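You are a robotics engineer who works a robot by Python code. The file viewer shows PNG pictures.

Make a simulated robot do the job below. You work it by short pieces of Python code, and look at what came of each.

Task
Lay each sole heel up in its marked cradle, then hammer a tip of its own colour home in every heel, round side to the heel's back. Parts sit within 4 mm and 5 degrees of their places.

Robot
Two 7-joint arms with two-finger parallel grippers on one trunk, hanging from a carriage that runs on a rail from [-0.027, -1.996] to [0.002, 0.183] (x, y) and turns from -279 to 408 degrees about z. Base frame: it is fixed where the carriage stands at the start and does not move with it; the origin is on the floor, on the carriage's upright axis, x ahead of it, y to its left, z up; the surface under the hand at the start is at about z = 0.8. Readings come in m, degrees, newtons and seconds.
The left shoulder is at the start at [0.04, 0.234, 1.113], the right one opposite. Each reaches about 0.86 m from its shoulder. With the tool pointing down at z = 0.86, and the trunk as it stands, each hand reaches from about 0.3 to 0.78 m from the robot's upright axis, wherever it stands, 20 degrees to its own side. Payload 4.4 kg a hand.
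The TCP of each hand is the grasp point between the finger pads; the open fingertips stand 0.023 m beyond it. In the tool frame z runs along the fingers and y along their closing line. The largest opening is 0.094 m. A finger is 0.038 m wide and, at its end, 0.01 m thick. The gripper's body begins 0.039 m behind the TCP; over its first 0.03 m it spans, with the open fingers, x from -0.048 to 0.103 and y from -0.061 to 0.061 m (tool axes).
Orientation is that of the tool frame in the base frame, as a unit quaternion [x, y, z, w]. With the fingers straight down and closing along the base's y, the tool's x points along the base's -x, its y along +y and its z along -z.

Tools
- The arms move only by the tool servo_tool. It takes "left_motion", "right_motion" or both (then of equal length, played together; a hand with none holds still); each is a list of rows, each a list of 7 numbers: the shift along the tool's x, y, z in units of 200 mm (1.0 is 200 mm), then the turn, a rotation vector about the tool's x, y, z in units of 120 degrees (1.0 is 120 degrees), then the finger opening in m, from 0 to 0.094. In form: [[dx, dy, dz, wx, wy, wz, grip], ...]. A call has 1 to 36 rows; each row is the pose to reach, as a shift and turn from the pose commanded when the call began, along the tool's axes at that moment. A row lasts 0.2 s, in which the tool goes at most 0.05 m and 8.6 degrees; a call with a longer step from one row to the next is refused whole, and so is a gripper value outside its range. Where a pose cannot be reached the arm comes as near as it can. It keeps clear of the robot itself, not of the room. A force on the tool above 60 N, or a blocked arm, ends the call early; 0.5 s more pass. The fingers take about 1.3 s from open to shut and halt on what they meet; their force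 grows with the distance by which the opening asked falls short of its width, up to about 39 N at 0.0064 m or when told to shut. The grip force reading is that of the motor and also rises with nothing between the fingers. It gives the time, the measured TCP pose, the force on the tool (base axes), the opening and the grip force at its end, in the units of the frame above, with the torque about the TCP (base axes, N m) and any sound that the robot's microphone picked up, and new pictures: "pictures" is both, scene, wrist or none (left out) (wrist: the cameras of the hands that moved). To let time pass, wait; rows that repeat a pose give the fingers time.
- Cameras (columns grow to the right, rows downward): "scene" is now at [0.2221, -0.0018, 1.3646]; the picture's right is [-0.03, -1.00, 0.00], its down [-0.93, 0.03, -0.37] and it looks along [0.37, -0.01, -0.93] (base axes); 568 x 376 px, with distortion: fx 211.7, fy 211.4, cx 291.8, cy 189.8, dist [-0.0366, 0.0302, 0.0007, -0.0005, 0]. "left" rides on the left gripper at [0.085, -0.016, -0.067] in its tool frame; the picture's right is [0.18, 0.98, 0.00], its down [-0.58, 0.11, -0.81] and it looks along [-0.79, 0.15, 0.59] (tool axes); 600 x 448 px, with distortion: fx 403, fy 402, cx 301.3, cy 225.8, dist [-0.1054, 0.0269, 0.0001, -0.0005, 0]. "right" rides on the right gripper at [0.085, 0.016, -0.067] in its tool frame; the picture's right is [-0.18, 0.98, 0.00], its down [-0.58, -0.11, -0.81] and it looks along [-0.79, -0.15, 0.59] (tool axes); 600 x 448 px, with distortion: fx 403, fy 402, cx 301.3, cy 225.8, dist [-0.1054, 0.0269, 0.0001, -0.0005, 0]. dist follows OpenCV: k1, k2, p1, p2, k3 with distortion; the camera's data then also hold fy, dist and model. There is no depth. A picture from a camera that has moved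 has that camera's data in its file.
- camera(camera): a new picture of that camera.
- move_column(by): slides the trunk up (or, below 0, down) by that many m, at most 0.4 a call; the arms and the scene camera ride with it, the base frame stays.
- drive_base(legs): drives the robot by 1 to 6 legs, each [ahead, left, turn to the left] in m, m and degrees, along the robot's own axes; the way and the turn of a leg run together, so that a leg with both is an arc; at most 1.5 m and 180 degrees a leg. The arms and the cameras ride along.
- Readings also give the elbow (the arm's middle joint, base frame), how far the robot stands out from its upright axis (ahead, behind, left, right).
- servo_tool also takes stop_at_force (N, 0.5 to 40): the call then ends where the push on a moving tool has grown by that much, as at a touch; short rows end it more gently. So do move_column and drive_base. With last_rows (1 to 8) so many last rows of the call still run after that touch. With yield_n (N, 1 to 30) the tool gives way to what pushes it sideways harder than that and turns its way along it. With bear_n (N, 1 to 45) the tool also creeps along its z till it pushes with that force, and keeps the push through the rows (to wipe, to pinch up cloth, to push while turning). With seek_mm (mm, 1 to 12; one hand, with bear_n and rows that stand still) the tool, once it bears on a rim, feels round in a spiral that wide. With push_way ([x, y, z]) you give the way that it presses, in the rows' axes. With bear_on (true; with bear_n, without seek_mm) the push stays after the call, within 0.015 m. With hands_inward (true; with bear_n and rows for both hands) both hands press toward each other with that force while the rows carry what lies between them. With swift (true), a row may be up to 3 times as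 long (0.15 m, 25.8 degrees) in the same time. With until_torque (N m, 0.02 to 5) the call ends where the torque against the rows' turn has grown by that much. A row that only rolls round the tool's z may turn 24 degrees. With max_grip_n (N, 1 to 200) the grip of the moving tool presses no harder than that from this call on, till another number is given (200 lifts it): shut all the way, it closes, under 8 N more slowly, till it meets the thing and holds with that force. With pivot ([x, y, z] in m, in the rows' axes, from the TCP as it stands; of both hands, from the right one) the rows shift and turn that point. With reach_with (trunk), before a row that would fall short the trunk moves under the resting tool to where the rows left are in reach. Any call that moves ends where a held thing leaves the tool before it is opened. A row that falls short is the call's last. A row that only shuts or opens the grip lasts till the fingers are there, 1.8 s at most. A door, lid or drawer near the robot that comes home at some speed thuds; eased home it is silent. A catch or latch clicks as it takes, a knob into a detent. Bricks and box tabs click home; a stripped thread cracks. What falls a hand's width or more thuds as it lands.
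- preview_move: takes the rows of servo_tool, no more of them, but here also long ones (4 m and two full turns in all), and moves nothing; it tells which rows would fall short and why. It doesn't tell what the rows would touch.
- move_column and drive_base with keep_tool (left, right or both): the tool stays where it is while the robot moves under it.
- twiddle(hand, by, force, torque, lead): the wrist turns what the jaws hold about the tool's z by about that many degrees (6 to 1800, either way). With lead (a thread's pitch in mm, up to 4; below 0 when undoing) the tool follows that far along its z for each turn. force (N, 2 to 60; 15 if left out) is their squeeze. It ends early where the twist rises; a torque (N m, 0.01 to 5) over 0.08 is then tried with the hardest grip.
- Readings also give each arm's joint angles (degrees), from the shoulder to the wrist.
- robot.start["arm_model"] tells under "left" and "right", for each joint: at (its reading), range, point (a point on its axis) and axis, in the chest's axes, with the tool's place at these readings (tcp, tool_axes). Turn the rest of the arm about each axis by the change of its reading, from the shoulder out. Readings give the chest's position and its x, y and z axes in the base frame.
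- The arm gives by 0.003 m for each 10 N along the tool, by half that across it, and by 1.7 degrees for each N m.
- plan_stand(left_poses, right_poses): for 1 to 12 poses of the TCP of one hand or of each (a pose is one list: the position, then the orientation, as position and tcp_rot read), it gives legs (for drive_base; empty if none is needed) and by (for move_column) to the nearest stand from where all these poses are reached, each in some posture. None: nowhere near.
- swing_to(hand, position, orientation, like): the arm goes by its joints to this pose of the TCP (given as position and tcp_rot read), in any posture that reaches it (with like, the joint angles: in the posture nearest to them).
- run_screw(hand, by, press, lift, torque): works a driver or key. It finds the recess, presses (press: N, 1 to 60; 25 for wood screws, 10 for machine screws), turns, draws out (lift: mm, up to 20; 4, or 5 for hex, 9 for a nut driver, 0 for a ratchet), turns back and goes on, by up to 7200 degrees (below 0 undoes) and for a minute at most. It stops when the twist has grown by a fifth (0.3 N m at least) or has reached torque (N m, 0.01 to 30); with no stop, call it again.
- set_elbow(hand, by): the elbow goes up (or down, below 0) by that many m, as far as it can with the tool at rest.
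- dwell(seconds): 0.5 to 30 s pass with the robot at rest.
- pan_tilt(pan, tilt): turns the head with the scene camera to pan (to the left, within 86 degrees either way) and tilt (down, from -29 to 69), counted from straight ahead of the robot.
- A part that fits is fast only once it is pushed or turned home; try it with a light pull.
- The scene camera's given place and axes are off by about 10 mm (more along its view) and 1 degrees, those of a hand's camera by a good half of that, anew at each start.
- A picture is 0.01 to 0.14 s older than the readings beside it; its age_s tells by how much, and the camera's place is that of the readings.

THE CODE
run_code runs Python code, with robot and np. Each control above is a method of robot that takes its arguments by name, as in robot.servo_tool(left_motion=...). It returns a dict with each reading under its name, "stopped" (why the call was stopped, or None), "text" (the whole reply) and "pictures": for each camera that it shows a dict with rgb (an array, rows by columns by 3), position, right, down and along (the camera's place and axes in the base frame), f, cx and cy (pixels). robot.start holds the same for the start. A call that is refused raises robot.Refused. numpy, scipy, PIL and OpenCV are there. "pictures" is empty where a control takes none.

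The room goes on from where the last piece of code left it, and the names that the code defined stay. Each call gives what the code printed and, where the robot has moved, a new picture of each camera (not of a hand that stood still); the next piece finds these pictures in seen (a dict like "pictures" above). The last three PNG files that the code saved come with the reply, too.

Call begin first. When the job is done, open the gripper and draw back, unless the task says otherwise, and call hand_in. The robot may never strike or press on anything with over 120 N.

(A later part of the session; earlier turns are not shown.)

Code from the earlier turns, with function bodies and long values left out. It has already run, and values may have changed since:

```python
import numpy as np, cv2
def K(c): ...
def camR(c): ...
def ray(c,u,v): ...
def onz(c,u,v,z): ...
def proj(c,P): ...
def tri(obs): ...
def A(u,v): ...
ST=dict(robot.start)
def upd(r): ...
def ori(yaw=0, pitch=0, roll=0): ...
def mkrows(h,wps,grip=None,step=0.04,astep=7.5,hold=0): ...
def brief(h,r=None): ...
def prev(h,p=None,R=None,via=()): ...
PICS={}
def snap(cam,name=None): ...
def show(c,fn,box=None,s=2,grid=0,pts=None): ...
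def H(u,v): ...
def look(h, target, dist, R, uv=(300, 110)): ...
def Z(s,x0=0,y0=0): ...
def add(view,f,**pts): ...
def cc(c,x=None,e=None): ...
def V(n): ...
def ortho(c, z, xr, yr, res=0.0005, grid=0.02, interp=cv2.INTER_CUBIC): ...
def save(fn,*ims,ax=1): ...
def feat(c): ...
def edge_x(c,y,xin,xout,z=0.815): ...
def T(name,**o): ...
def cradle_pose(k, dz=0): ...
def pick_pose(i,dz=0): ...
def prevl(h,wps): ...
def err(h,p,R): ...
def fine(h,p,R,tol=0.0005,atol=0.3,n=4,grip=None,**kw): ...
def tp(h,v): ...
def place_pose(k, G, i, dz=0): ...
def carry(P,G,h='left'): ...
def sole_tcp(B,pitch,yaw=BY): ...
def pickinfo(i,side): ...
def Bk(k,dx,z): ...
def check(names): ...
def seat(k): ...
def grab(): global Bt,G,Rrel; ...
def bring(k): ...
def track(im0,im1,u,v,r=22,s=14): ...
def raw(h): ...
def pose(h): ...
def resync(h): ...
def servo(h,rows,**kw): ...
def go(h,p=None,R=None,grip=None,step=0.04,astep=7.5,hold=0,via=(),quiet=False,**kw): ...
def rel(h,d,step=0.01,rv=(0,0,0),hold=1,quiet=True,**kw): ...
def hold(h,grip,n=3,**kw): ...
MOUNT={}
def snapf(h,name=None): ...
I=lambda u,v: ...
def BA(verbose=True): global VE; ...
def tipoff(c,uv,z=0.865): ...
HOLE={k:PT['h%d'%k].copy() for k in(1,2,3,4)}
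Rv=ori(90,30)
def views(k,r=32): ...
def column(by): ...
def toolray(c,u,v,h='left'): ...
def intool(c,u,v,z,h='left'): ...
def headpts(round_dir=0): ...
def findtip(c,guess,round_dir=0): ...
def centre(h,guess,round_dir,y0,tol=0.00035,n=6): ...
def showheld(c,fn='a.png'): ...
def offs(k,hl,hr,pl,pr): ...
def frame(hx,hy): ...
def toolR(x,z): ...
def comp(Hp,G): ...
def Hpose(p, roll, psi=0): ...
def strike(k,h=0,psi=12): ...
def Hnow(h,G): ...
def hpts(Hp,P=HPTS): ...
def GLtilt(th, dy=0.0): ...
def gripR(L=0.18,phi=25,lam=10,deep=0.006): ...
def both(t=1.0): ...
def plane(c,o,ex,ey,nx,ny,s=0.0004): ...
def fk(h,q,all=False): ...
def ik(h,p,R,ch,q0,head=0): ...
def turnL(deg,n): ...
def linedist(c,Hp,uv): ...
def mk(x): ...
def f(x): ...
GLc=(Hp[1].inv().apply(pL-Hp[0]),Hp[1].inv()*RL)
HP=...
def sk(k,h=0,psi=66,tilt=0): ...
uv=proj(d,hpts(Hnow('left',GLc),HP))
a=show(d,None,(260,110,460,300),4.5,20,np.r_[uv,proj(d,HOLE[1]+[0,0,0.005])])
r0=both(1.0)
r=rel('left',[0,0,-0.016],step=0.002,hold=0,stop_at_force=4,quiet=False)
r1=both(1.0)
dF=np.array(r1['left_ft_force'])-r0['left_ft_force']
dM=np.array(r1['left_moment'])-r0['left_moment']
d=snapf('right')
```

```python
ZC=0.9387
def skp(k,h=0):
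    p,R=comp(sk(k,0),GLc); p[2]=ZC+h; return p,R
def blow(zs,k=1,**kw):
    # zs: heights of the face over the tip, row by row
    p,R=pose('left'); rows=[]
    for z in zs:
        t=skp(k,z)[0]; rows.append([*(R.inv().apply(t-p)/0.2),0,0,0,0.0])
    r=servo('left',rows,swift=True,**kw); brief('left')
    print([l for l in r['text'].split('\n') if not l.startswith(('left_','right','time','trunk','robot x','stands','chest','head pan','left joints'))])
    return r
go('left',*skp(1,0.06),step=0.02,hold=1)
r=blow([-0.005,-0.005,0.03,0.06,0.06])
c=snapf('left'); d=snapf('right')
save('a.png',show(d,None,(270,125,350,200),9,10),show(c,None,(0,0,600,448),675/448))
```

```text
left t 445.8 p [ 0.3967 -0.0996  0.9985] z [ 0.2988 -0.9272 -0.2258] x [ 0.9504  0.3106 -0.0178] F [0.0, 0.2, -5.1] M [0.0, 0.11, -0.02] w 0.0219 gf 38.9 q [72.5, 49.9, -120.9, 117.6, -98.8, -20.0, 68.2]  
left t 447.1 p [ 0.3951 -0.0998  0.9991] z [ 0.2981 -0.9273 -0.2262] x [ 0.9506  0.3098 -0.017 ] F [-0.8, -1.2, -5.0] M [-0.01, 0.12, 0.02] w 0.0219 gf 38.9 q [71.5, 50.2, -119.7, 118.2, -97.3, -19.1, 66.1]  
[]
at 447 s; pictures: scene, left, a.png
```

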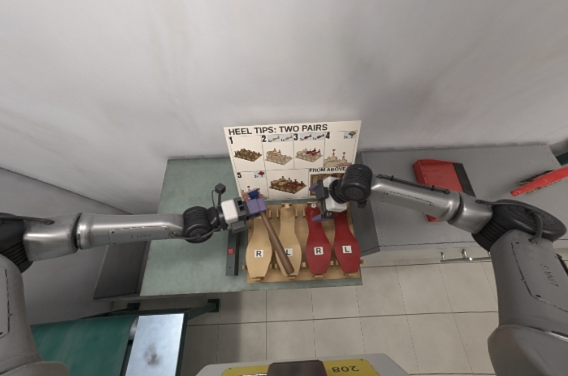

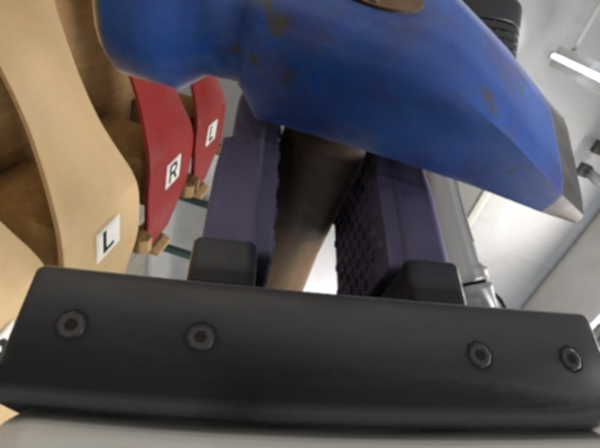

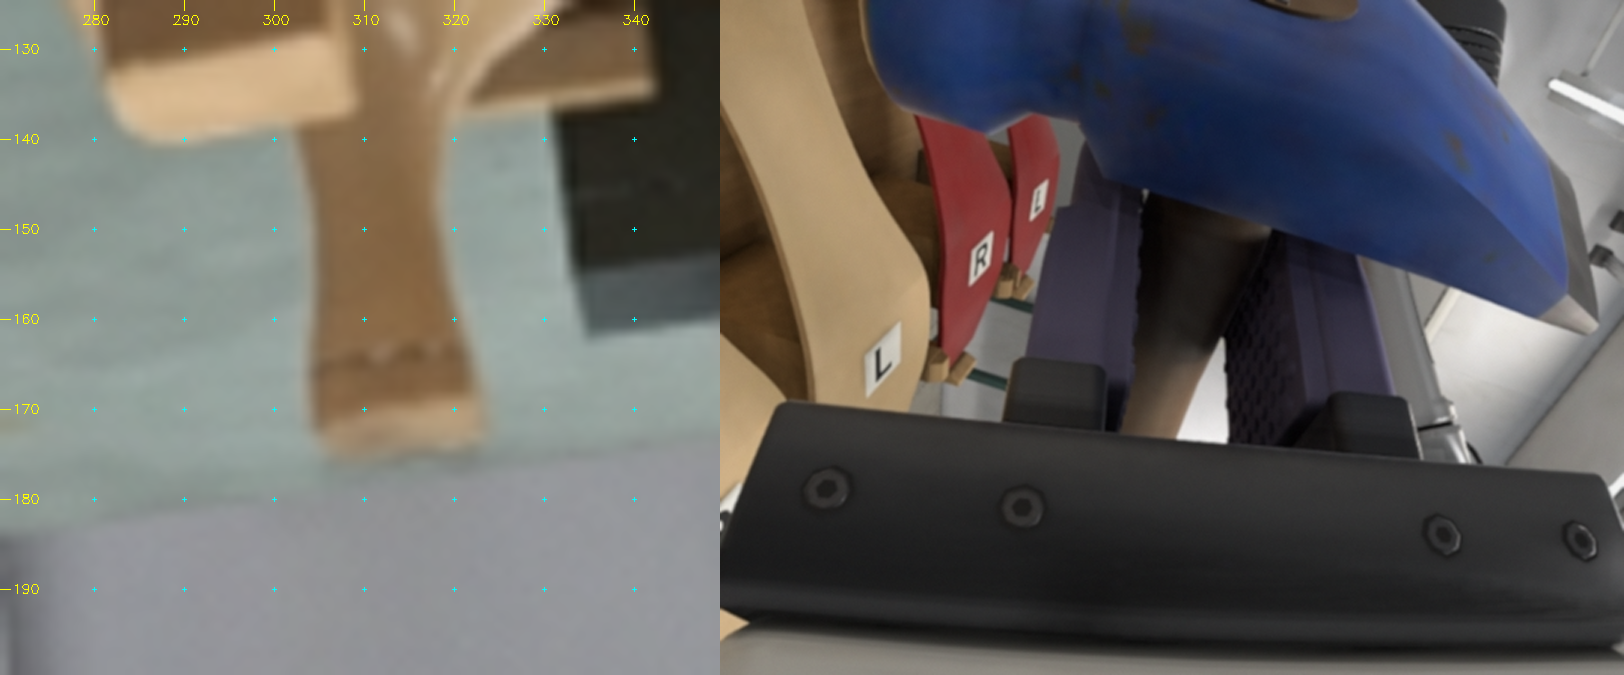

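```python
go('left',*skp(1,0.10),step=0.02,hold=1)
def look(k,name=None):
    d=snapf('right',name); u,v=np.round(proj(d,HOLE[k]+[0,0,0.002])[0]); return show(d,None,(u-20,v-20,u+20,v+20),14,10)
def gripshift(ref='Lg3'):
    c=snapf('left'); g=lambda c:cv2.GaussianBlur((c['rgb'][...,2].astype('f4')-c['rgb'][...,0]),(0,0),1.2)
    A,B=g(PICS[ref]),g(c); out=[]
    for (u,v) in [(545,195),(125,55),(270,105)]:
        t=A[v-22:v+22,u-22:u+22]; w=B[max(v-52,0):v+52,u-52:min(u+52,600)]; m=cv2.matchTemplate(w,t,cv2.TM_CCOEFF_NORMED); _,q,_,l=cv2.minMaxLoc(m)
        out.append((l[0]-30,l[1]-(v-22-max(v-52,0)),round(q,2)))
    print('grip shift px',out); return c
a=look(1); gripshift()
r=blow([-0.010,-0.010,0.05,0.10,0.10]); print(r['text'])
b=look(1); c=gripshift(); save('a.png',a,b)
```

```text
left t 448.2 p [ 0.3955 -0.0993  1.0393] z [ 0.2999 -0.9266 -0.2269] x [ 0.9501  0.3115 -0.0165] F [-0.5, 0.0, -4.2] M [-0.01, 0.1, 0.01] w 0.0219 gf 38.7 q [76.0, 53.3, -118.2, 123.8, -89.7, -15.2, 61.7]  
grip shift px [(1, 2, 0.97), (-3, 4, 0.98), (1, 1, 0.96)]
left t 449.7 p [ 0.3955 -0.0987  1.0384] z [ 0.2993 -0.9268 -0.2269] x [ 0.9503  0.3109 -0.0163] F [-0.4, 0.3, -5.6] M [-0.04, 0.13, 0.01] w 0.022 gf 38.7 q [74.8, 53.6, -117.5, 122.8, -93.7, -15.1, 65.0]  
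[]
time: 449.7
left_position: [0.3962, -0.0964, 1.0371]
left_tcp_rot: [0.773, 0.127, 0.091, 0.615]
left_ft_force: [-0.4, 0.3, -5.6]
left_moment: [-0.04, 0.13, 0.01]
left_grip_width: 0.022
left_grip_force: 38.7
left_joint angles: [74.8, 53.6, -117.5, 122.8, -93.7, -15.1, 65.0]
left_elbow: [0.2699, 0.3281, 1.2364]
right_position: [0.4173, -0.288, 0.9484]
right_tcp_rot: [0.684, -0.683, -0.183, -0.18]
right_ft_force: [0.7, 0.0, -0.9]
right_moment: [-0.02, 0.0, -0.02]
right_grip_width: 0.0902
right_grip_force: 0.1
right_joint angles: [52.1, 42.8, -80.3, 111.8, 71.4, -57.6, -26.5]
right_elbow: [0.2753, -0.6568, 1.1374]
left joints allow a turn about the tool's z of: [300.0, -110.0]
trunk travel left (down, up): [-0.45, 0.32]
robot x, y, heading: [-0.0034, -0.1891, -0.1]
stands out: [0.486, 0.094, 0.596, 0.537]
chest position: [-0.0013, -0.1905, 1.313]
chest axes: [[1.0, -0.003, -0.0003], [0.003, 1.0, 0.0001], [0.0003, -0.0001, 1.0]]
head pan, tilt: [-1.7, 68.3]
grip shift px [(3, 15, 0.97), (-5, 11, 0.98), (4, 12, 0.93)]
at 450 s; pictures: scene, left, a.png
```

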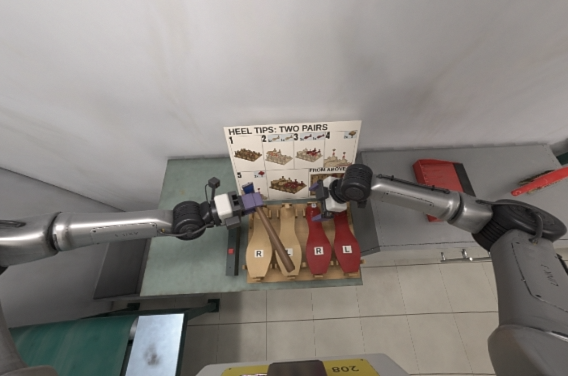

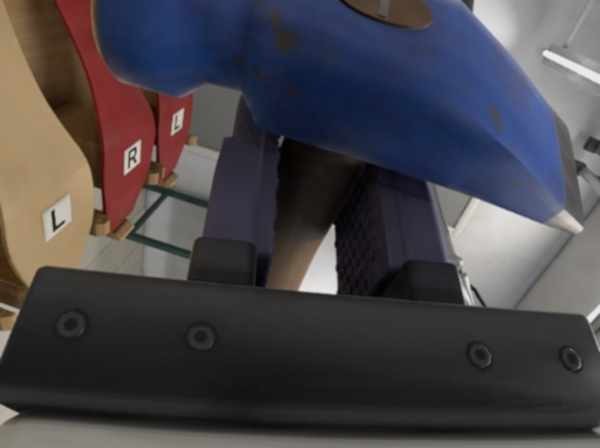

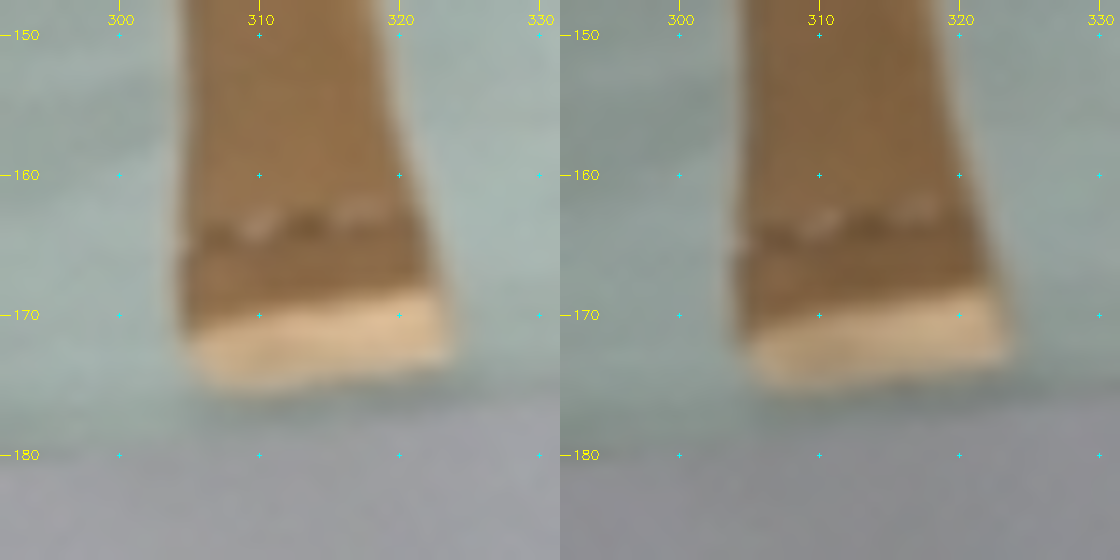

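```python
pk,Rk=skp(1,0.10); PARK=pk+[0.0,0.17,0.02]
go('left',PARK,Rk,step=0.04)
R0=ori(-1,0)
go('right',[HOLE[1][0]-0.001,HOLE[1][1],0.935],R0,0.034,via=[([0.42,-0.25,0.98],ori(60,15)),([0.43,-0.12,0.97],ori(10,0))],hold=1)
d=snapf('right'); P=HOLE[1]+[0,0,0.005]; u,v=np.round(proj(d,P)[0])
save('a.png',show(d,None,(u-40,v-40,u+40,v+40),10,10,proj(d,P+headpts(0))))
```

```text
left t 451.2 p [0.3953 0.0712 1.0584] z [ 0.3027 -0.9258 -0.2265] x [ 0.9492  0.3144 -0.0165] F [-0.4, -0.2, -4.2] M [-0.02, 0.1, 0.01] w 0.022 gf 39.2 q [101.5, 72.7, -144.4, 118.2, -150.8, -31.7, 121.8]  
right t 454.7 p [ 0.432  -0.0901  0.9349] z [-0.0007  0.     -1.    ] x [-0.9999  0.017   0.0007] F [0.0, 0.3, 0.0] M [-0.01, -0.01, 0.03] w 0.0337 gf 0.0 q [50.0, 0.3, -75.1, 84.2, 48.4, -97.3, 76.3]
at 455 s; pictures: scene, right, left, a.png
```

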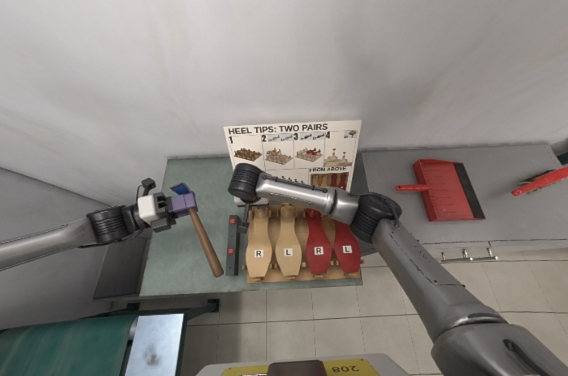

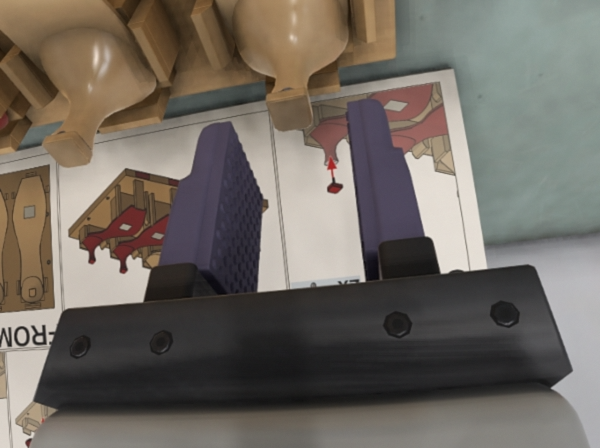

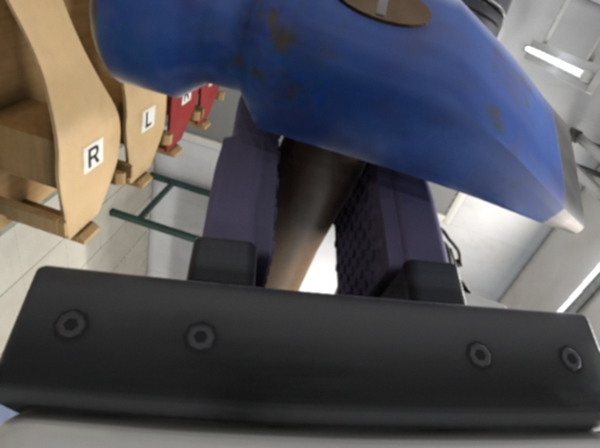

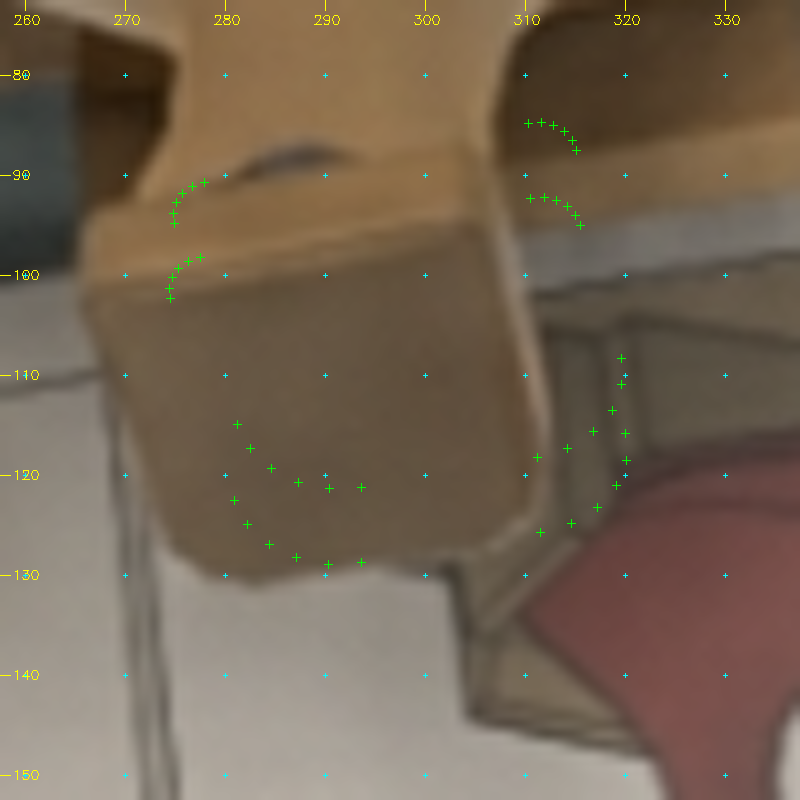

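```python
pts=np.r_[proj(d,HOLE[1]+[0,0,0.005]+headpts(0)),proj(d,HOLE[2]+[0,0,0.005]+headpts(0))]
pR,RR=pose('right'); w=0.0337
fing=np.array([[x,s*w/2,0.023] for s in(-1,1) for x in (-0.019,0,0.019)])
a=show(d,None,(0,0,450,260),4,20,np.r_[pts,proj(d,pR+RR.apply(fing))]); save('a.png',a)
print(raw('right'),pose('right')[0]); print(MOUNT)
```

```text
(array([ 0.4327, -0.0888,  0.9348]), Rotation.from_matrix(array([[-0.9999,  0.016 , -0.002 ],
                            [ 0.016 ,  0.9999,  0.    ],
                            [ 0.002 , -0.    , -1.    ]]))) [ 0.432  -0.0901  0.9349]
{'left': (array([ 0.0848, -0.0154, -0.0668]), Rotation.from_matrix(array([[ 0.1838, -0.5814, -0.7926],
                            [ 0.983 ,  0.1084,  0.1484],
                            [-0.0004, -0.8063,  0.5914]]))), 'right': (array([ 0.0851,  0.0157, -0.0665]), Rotation.from_matrix(array([[-0.1851, -0.5806, -0.7928],
                            [ 0.9827, -0.1097, -0.1491],
                            [-0.0004, -0.8067,  0.5909]])))}
at 455 s; pictures: a.png
```

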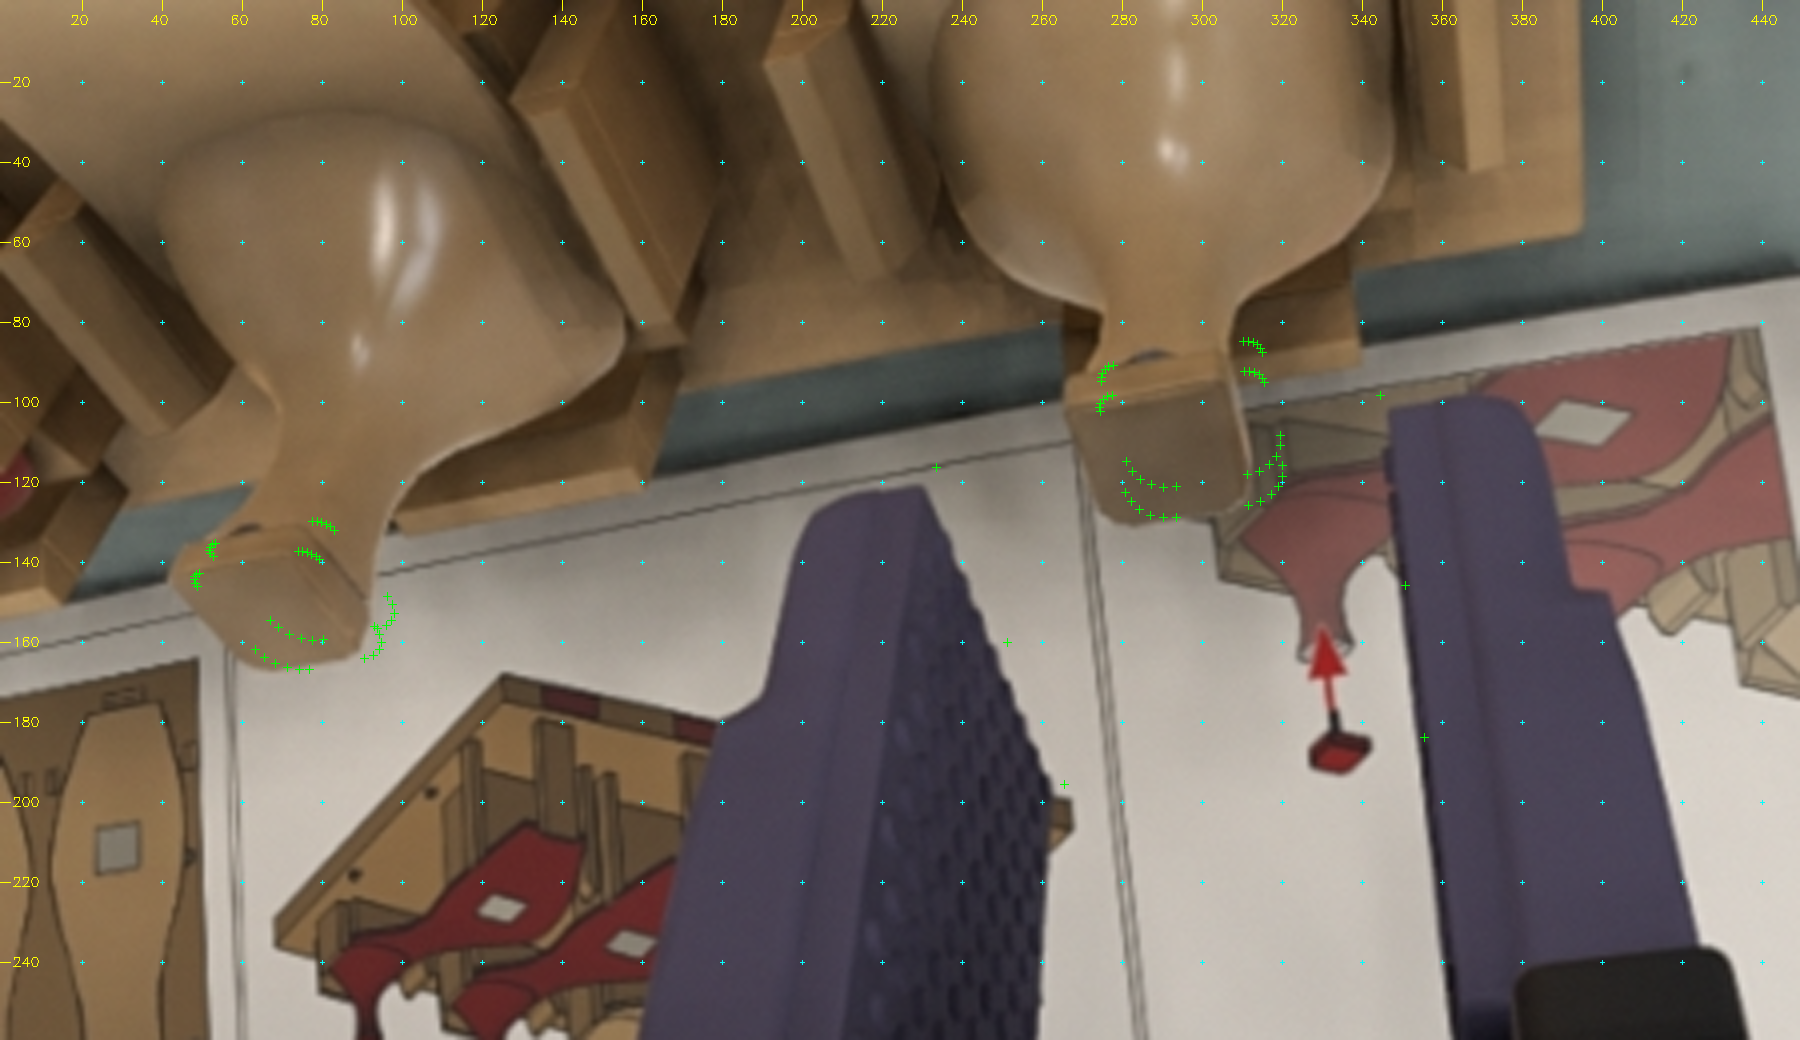

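```python
go('right',[0.432,-0.0928,0.9095],R0,0.034,step=0.01,hold=1)
def rlook(name=None,s=7):
    d=snapf('right',name); return show(d,None,(235,90,365,200),s,10)
save('a.png',rlook())
```

```text
right t 455.9 p [ 0.4326 -0.0927  0.9092] z [-0.0005  0.     -1.    ] x [-0.9999  0.0166  0.0005] F [-0.2, 0.6, 0.1] M [0.0, -0.03, -0.01] w 0.0337 gf 0.1 q [48.9, 0.7, -77.1, 81.5, 47.6, -93.5, 75.2]
at 456 s; pictures: scene, right, a.png
```

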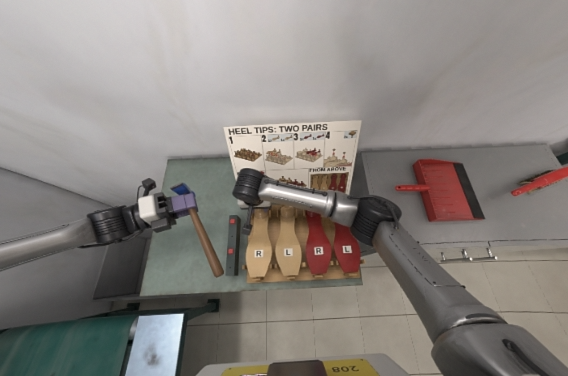

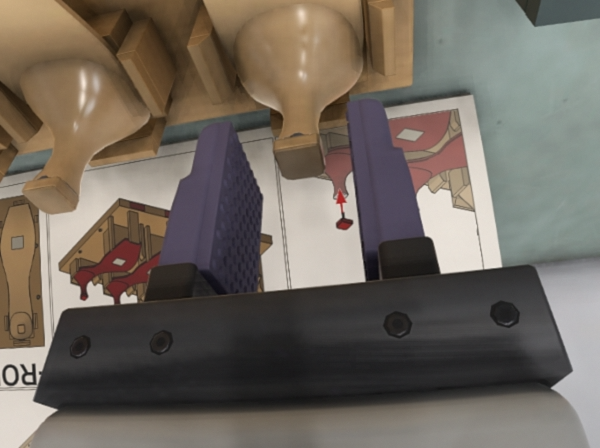

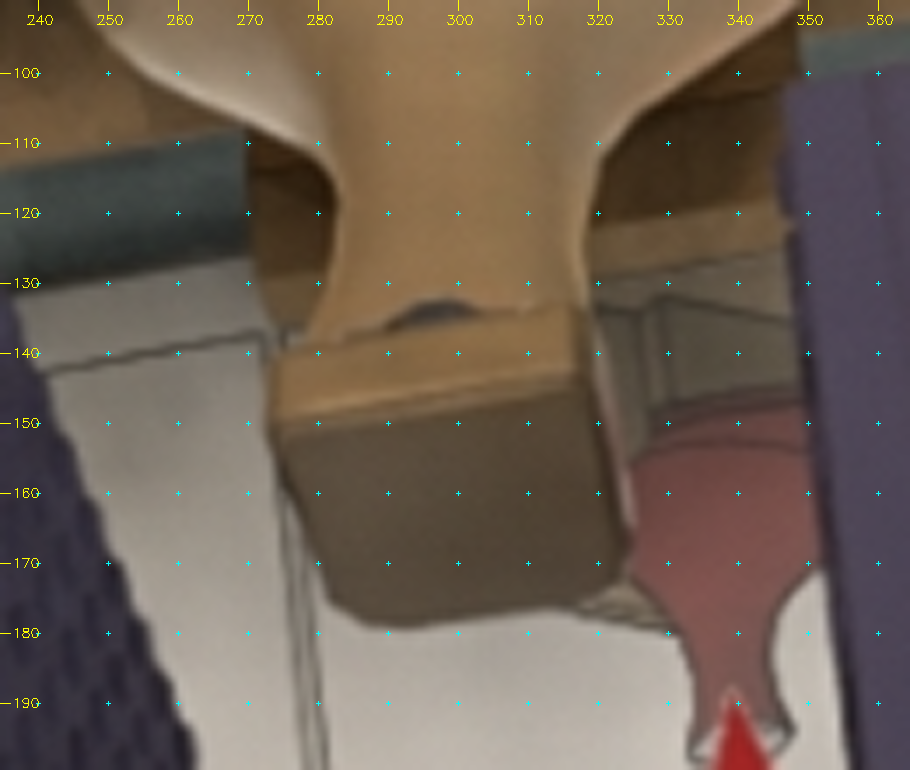

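```python
rel('right',[0,-0.0005,0],step=0.001)
hold('right',0.0,8,max_grip_n=12)
a=rlook('Pt0',6)
rel('right',[0,0,0.003],step=0.001,hold=2,quiet=False)
b=rlook('Pt1',6); save('a.png',a,b)
```

```text
right t 459.5 p [ 0.433  -0.0929  0.9089] z [-0.0007  0.     -1.    ] x [-0.9999  0.0157  0.0007] F [0.5, 0.2, 0.4] M [0.03, -0.02, -0.03] w 0.0145 gf 10.9 q [48.8, 0.8, -77.0, 81.6, 47.6, -93.6, 75.1]  
right t 460.8 p [ 0.433  -0.0928  0.9119] z [-0.0009  0.     -1.    ] x [-0.9999  0.0155  0.0009] F [0.0, -0.4, 1.0] M [0.01, 0.01, 0.01] w 0.0145 gf 10.7 q [49.0, 0.6, -76.9, 81.6, 47.7, -93.9, 75.2]
at 461 s; pictures: scene, right, a.png
```

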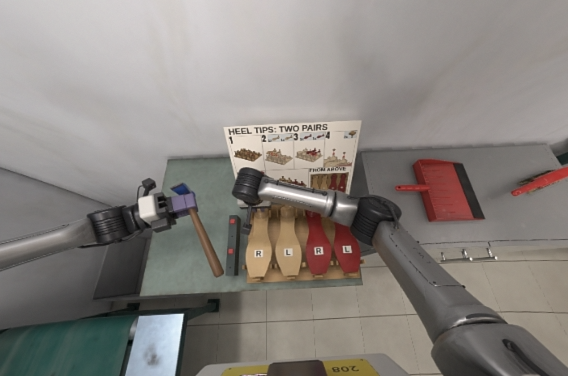

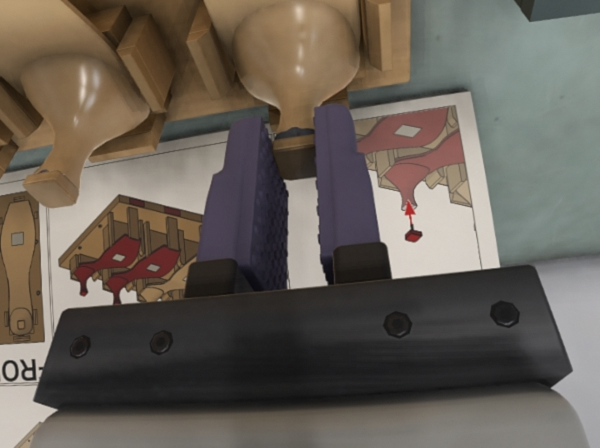

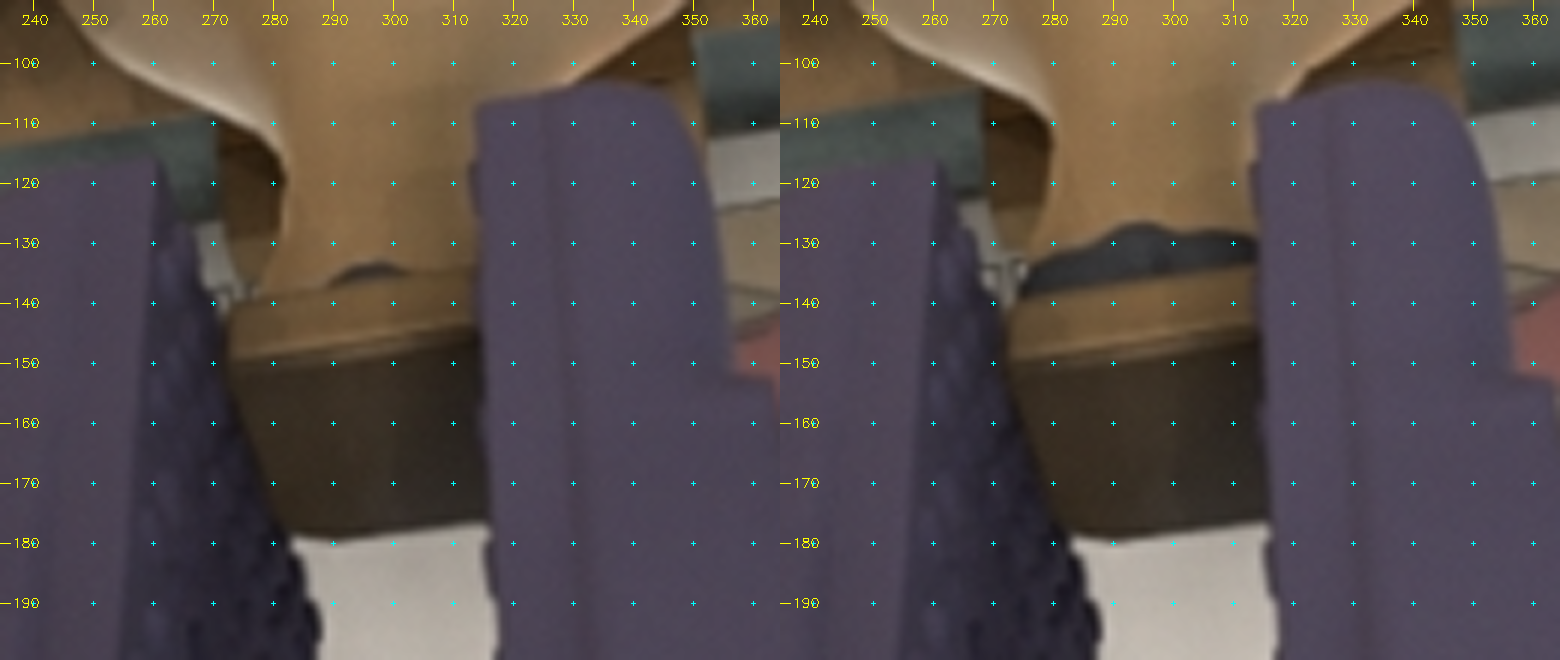

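```python
rel('right',[0,0,-0.0032],step=0.001,hold=1,stop_at_force=5,quiet=False)
hold('right',0.034,5)
a=rlook(None,6)
rel('right',[0,0,0.05],step=0.02,hold=0)
go('right',[0.415,-0.29,0.95],Rv,0.09,via=[([0.43,-0.15,0.98],ori(15,0)),([0.42,-0.25,0.98],ori(60,15))],hold=1)
go('left',*skp(1,0.10),step=0.03,hold=1)
b=look(1); save('a.png',a); save('b.png',b); gripshift()
```

```text
right t 462.0 p [ 0.4331 -0.0926  0.9086] z [-0.0013  0.     -1.    ] x [-0.9999  0.0153  0.0013] F [-1.7, 0.2, 0.9] M [0.0, 0.06, 0.0] w 0.0145 gf 10.3 q [49.0, 0.6, -76.9, 81.2, 47.7, -93.7, 74.9]  
right t 463.6 p [ 0.4331 -0.0925  0.9086] z [-0.0017  0.     -1.    ] x [-0.9999  0.0151  0.0017] F [-0.3, -0.5, 0.2] M [0.01, 0.0, 0.0] w 0.0342 gf 0.0 q [48.9, 0.6, -76.9, 81.3, 47.7, -93.7, 75.0]  
right t 468.2 p [ 0.4151 -0.2906  0.9498] z [ 0.0008  0.4995 -0.8663] x [-0.0012 -0.8663 -0.4995] F [0.1, 0.8, 0.6] M [0.01, -0.01, 0.01] w 0.0899 gf 0.1 q [50.9, 43.3, -79.1, 112.5, 70.5, -57.9, -26.2]  
left t 470.0 p [ 0.3954 -0.0989  1.0385] z [ 0.3027 -0.9258 -0.2265] x [ 0.9492  0.3144 -0.0165] F [-0.1, -0.5, -4.9] M [-0.02, 0.1, -0.01] w 0.0219 gf 38.5 q [54.4, 56.6, -92.6, 123.4, -109.8, -2.0, 75.7]  
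grip shift px [(3, 13, 0.97), (-7, 10, 0.98), (2, 11, 0.94)]
at 470 s; pictures: scene, right, left, a.png, b.png
```

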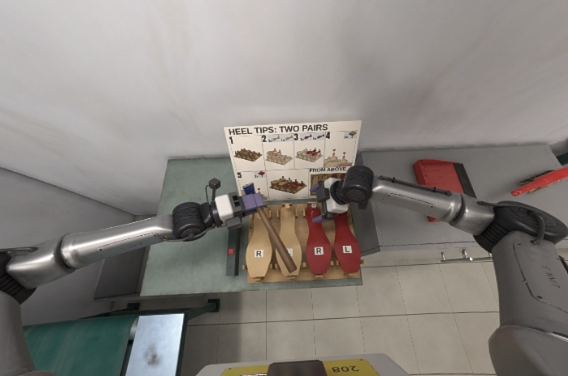

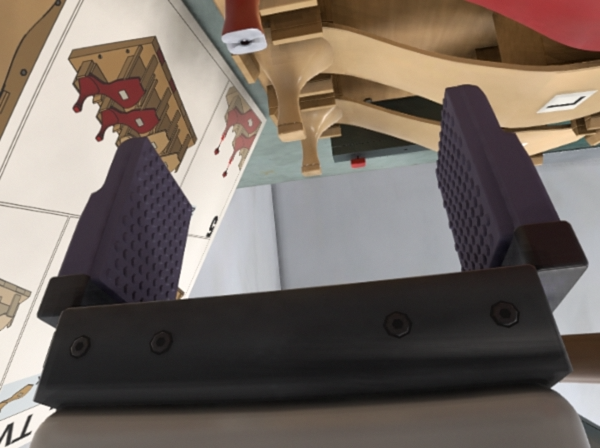

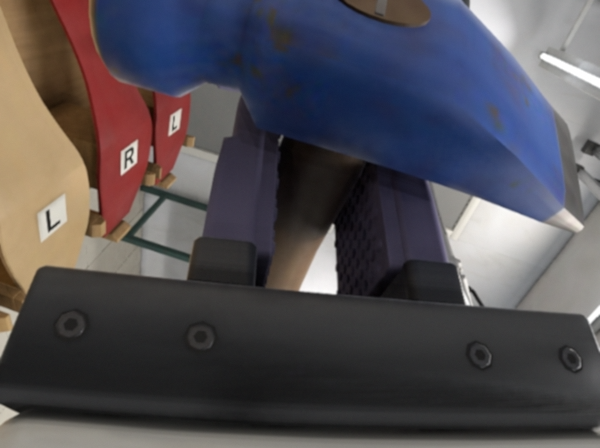

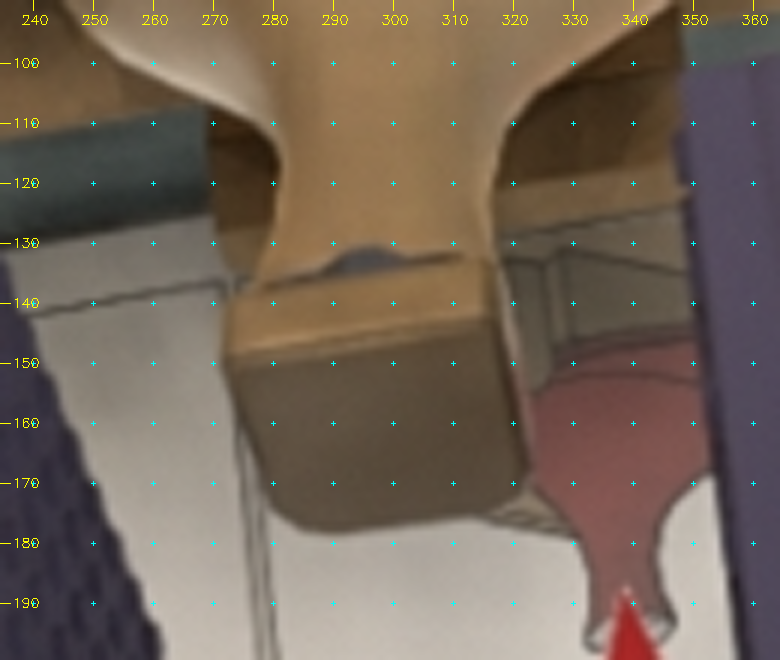

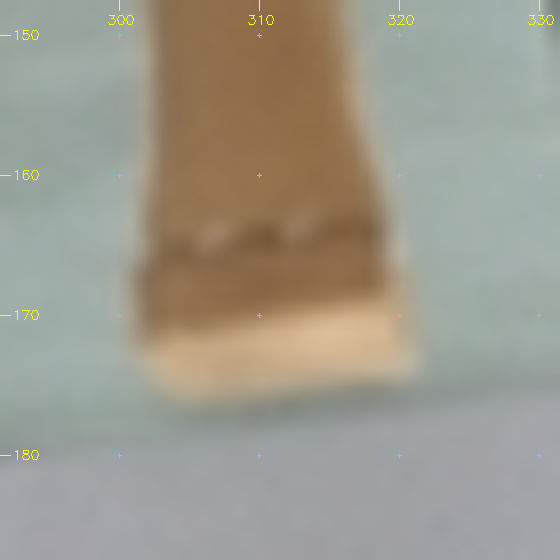

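```python
r=upd(robot.move_column(by=0.08,keep_tool='both')); resync('left'); resync('right'); brief('left'); brief('right')
go('left',*skp(1,0.12),step=0.02,hold=1)
snapf('left','Lg4')
def gripshift(ref='Lg4',quiet=False):
    c=snapf('left'); g=lambda c:cv2.GaussianBlur(c['rgb'][...,2].astype('f4')/(c['rgb'].astype('f4').sum(2)+10),(0,0),1.0)
    A,B=g(PICS[ref]),g(c); out=[]
    for (u,v) in [(390,22),(285,55),(495,120)]:
        t=A[max(v-20,0):v+20,u-28:u+28]; y0=max(v-60,0); w=B[y0:v+70,u-68:min(u+68,600)]; m=cv2.matchTemplate(w,t,cv2.TM_CCOEFF_NORMED); _,q,_,l=cv2.minMaxLoc(m)
        x,y=l; dx=dy=0
        if 0<x<m.shape[1]-1: dx=0.5*(m[y,x-1]-m[y,x+1])/(m[y,x-1]-2*m[y,x]+m[y,x+1])
        if 0<y<m.shape[0]-1: dy=0.5*(m[y-1,x]-m[y+1,x])/(m[y-1,x]-2*m[y,x]+m[y+1,x])
        out.append((round(float(x+dx-40),1),round(float(y+dy-(max(v-20,0)-y0)),1),round(q,2)))
    if not quiet: print('grip shift px',out)
    return c
gripshift()
r=blow([-0.015,0.11,0.12,0.12]); gripshift()
```

```text
left t 471.9 p [ 0.3939 -0.0982  1.0371] z [ 0.3062 -0.9247 -0.226 ] x [ 0.948   0.3178 -0.016 ] F [0.2, 0.0, -4.8] M [-0.03, 0.14, 0.0] w 0.0219 gf 38.5 q [55.2, 51.1, -104.6, 112.5, -119.1, -13.9, 80.9]  
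right t 471.9 p [ 0.4139 -0.2897  0.948 ] z [ 0.0018  0.4973 -0.8676] x [-0.0068 -0.8676 -0.4973] F [0.2, 0.6, 0.8] M [0.01, -0.03, 0.01] w 0.0899 gf 0.1 q [45.9, 40.0, -82.9, 102.6, 67.9, -50.3, -32.1]  
left t 473.0 p [ 0.3962 -0.0995  1.0602] z [ 0.298  -0.9271 -0.2273] x [ 0.9506  0.31   -0.0183] F [0.0, 0.0, -4.1] M [-0.02, 0.09, 0.01] w 0.0219 gf 39.2 q [57.5, 52.4, -104.1, 115.3, -117.8, -11.7, 81.6]  
grip shift px [(-0.0, 0.0, 1.0), (-0.0, 0.0, 1.0), (0.0, 0.0, 1.0)]
left t 474.3 p [ 0.3948 -0.099   1.0599] z [ 0.297  -0.9274 -0.2274] x [ 0.9508  0.3091 -0.0188] F [0.2, -0.2, -4.7] M [-0.01, 0.13, -0.01] w 0.0219 gf 39.4 q [57.7, 53.1, -104.0, 116.5, -116.5, -11.4, 80.2]  
[]
grip shift px [(-0.9, -2.0, 0.99), (-2.8, -2.5, 1.0), (-1.9, -3.6, 0.99)]
at 474 s; pictures: scene, left
```

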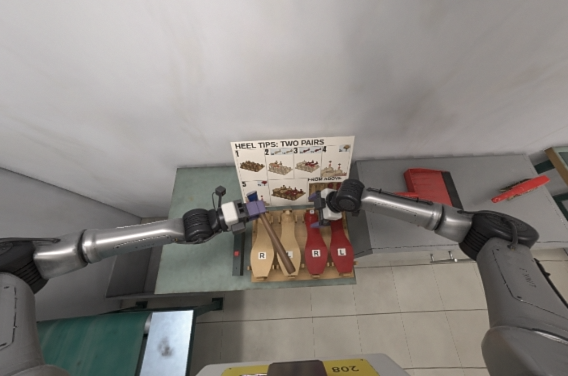

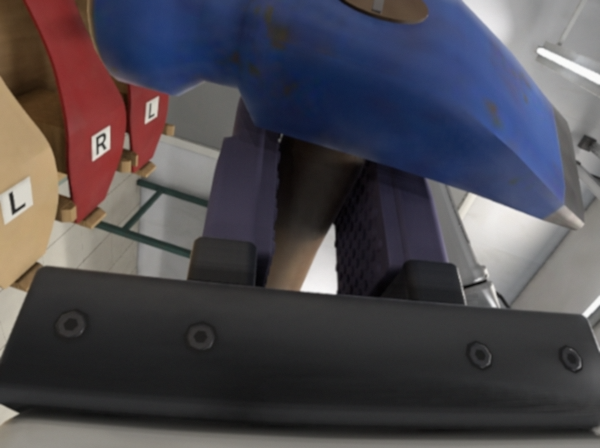

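```python
def gs(ref):
    c=snapf('left'); g=lambda c:cv2.GaussianBlur(c['rgb'][...,2].astype('f4')/(c['rgb'].astype('f4').sum(2)+10),(0,0),1.0)
    A,B=g(PICS[ref]),g(c); out=[]; PICS['last']=c
    for (u,v) in [(285,55),(495,120)]:
        t=A[max(v-20,0):v+20,u-28:u+28]; y0=max(v-60,0); w=B[y0:v+70,u-68:min(u+68,600)]; m=cv2.matchTemplate(w,t,cv2.TM_CCOEFF_NORMED); _,q,_,l=cv2.minMaxLoc(m)
        x,y=l; dx=dy=0
        if 0<x<m.shape[1]-1: dx=0.5*(m[y,x-1]-m[y,x+1])/(m[y,x-1]-2*m[y,x]+m[y,x+1])
        if 0<y<m.shape[0]-1: dy=0.5*(m[y-1,x]-m[y+1,x])/(m[y-1,x]-2*m[y,x]+m[y+1,x])
        out.append((x+dx-40,y+dy-(max(v-20,0)-y0)))
    return np.array(out)
def vee(k,dc,S=0.14):
    go('left',*skp(k,S-dc),step=0.03,hold=0,quiet=True); snapf('left','prev'); t0=ST['time']
    r=blow([-dc,S-dc-0.01,S-dc,S-dc],k); s=gs('prev'); print('dc',dc,'dur',round(ST['time']-t0,1),'shift',np.round(s,1).tolist()); return r,s
for dc in (0.021,0.027,0.033):
    r,s=vee(1,dc)
    if r['stopped'] or s[:,1].mean()>1: break
save('a.png',look(1))
```

```text
left t 476.2 p [ 0.3956 -0.0986  1.0574] z [ 0.3001 -0.9265 -0.2269] x [ 0.9501  0.3116 -0.0159] F [0.1, 0.0, -5.4] M [-0.01, 0.12, -0.03] w 0.022 gf 39.3 q [57.8, 52.5, -104.9, 115.0, -117.8, -12.5, 81.2]  
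[]
dc 0.021 dur 1.3 shift [[-0.699999988079071, -0.8999999761581421], [-0.20000000298023224, -0.800000011920929]]
left t 478.4 p [ 0.3954 -0.0993  1.0516] z [ 0.3003 -0.9265 -0.2268] x [ 0.95    0.3119 -0.0162] F [-0.2, 0.9, -4.9] M [-0.01, 0.13, 0.04] w 0.0218 gf 39.3 q [57.3, 51.7, -105.2, 114.0, -117.5, -13.1, 80.5]  
[]
dc 0.027 dur 1.5 shift [[-2.799999952316284, 16.100000381469727], [2.200000047683716, 11.199999809265137]]
at 478 s; pictures: scene, left, a.png
```

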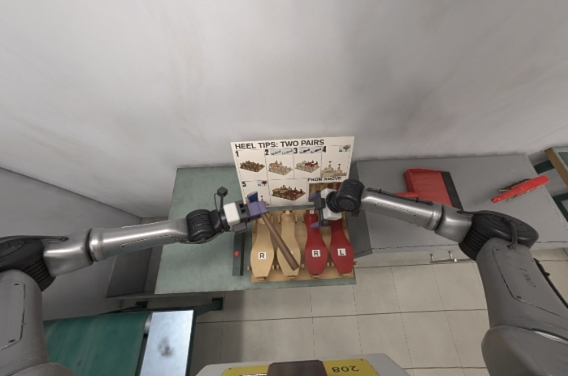

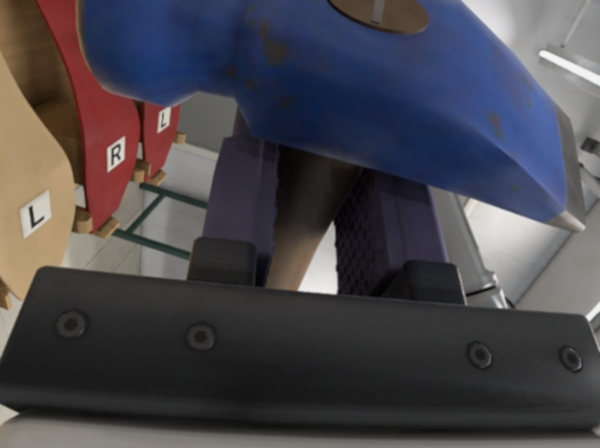

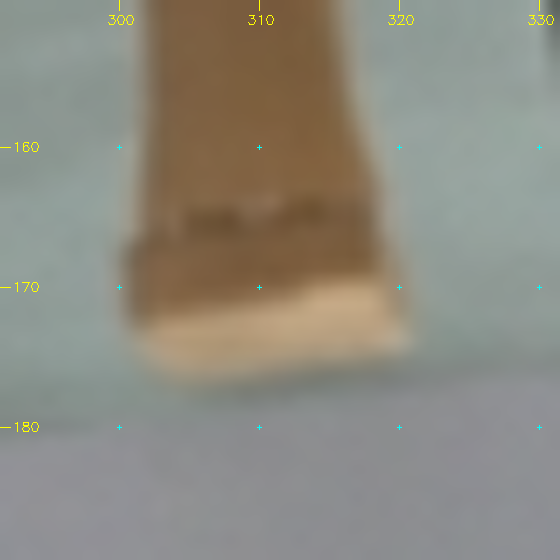

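```python
def tipctr(d,guess):
    # centre of the tip's top face in the right camera, by matching the first close view
    T=PICS['Tref']['rgb'][128:186,268:330].astype('f4'); I=d['rgb'][90:230,230:370].astype('f4')
    g=lambda a:cv2.GaussianBlur(a.mean(2),(0,0),0.8)
    m=cv2.matchTemplate(g(I),g(T),cv2.TM_CCOEFF_NORMED); _,q,_,l=cv2.minMaxLoc(m); return np.array([l[0]+230-268,l[1]+90-128]),q
def to_test(k,dy=-0.0025):
    p,R=pose('left'); go('left',skp(1,0.12)[0]+[0,0.10 if k==1 else 0.02,0.0],R,step=0.04,quiet=True)
    y=HOLE[k][1]+dy; x=HOLE[k][0]
    go('right',[x,y,0.935],R0,0.034,via=[([0.42,pose('right')[0][1]+0.04,0.985],ori(60,15)),([0.43,y-0.03,0.975],ori(10,0))],hold=0,quiet=True)
    go('right',[x,y,0.9092],R0,0.034,step=0.01,hold=1)
to_test(1)
save('a.png',rlook('Tref'))
```

```text
right t 484.4 p [ 0.4322 -0.0927  0.9089] z [ 0.0007  0.002  -1.    ] x [-0.9999  0.0163 -0.0007] F [-0.2, 0.0, -0.2] M [0.02, -0.01, 0.02] w 0.0354 gf 0.0 q [40.1, -2.3, -73.3, 70.3, 37.6, -86.3, 66.8]
at 484 s; pictures: scene, right, left, a.png
```

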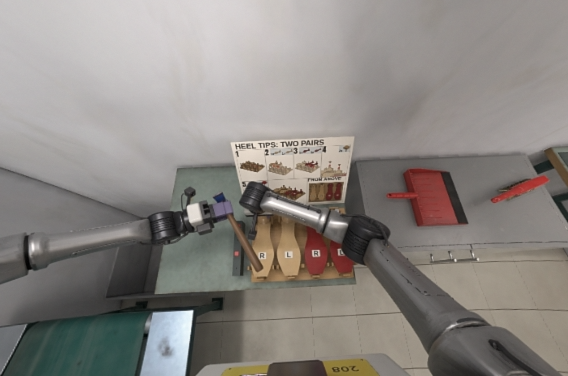

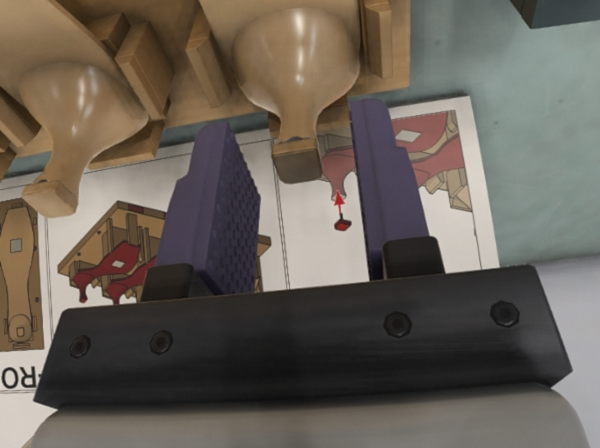

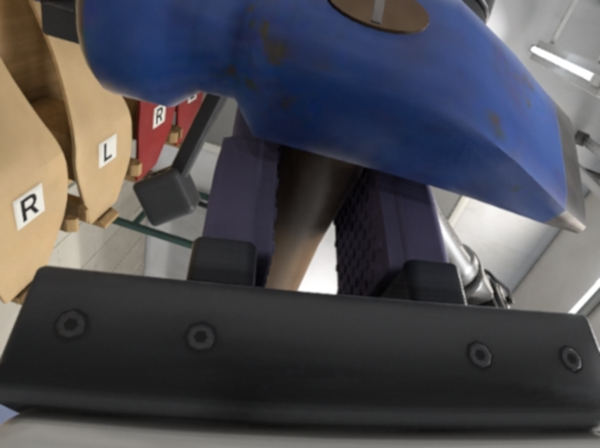

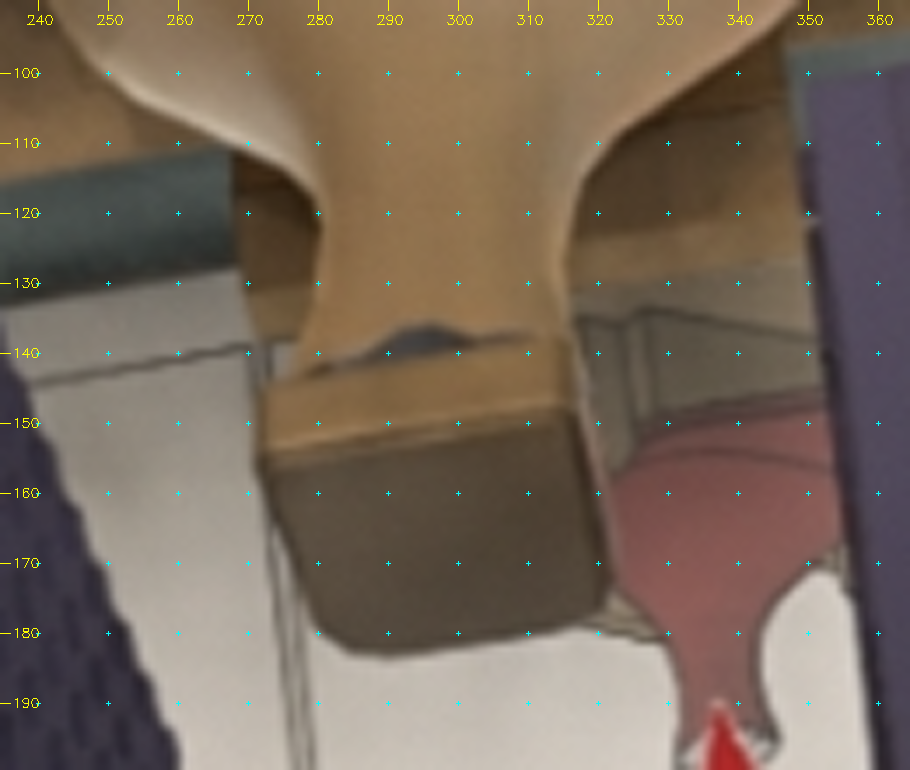

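```python
rel('right',[0,-0.0012,0],step=0.001)
def pulltest(lift=0.003):
    hold('right',0.0,8,max_grip_n=12)
    a=rlook('Pt0',6)
    rel('right',[0,0,lift],step=0.001,hold=2,quiet=False)
    b=rlook('Pt1',6); save('a.png',a,b)
pulltest()
```

```text
right t 488.9 p [ 0.432  -0.0937  0.9091] z [ 0.0008  0.0036 -1.    ] x [-0.9999  0.0154 -0.0008] F [0.3, -0.2, 0.2] M [0.02, -0.01, 0.01] w 0.0143 gf 10.0 q [40.0, -2.0, -73.2, 70.6, 37.6, -86.5, 66.8]  
right t 490.4 p [ 0.4321 -0.0937  0.9124] z [ 0.0007  0.0043 -1.    ] x [-0.9999  0.0148 -0.0006] F [-1.0, 0.7, -0.5] M [0.03, 0.03, -0.01] w 0.0143 gf 9.4 q [40.8, -1.7, -73.9, 71.1, 38.7, -86.7, 67.4]
at 490 s; pictures: scene, right, a.png
```

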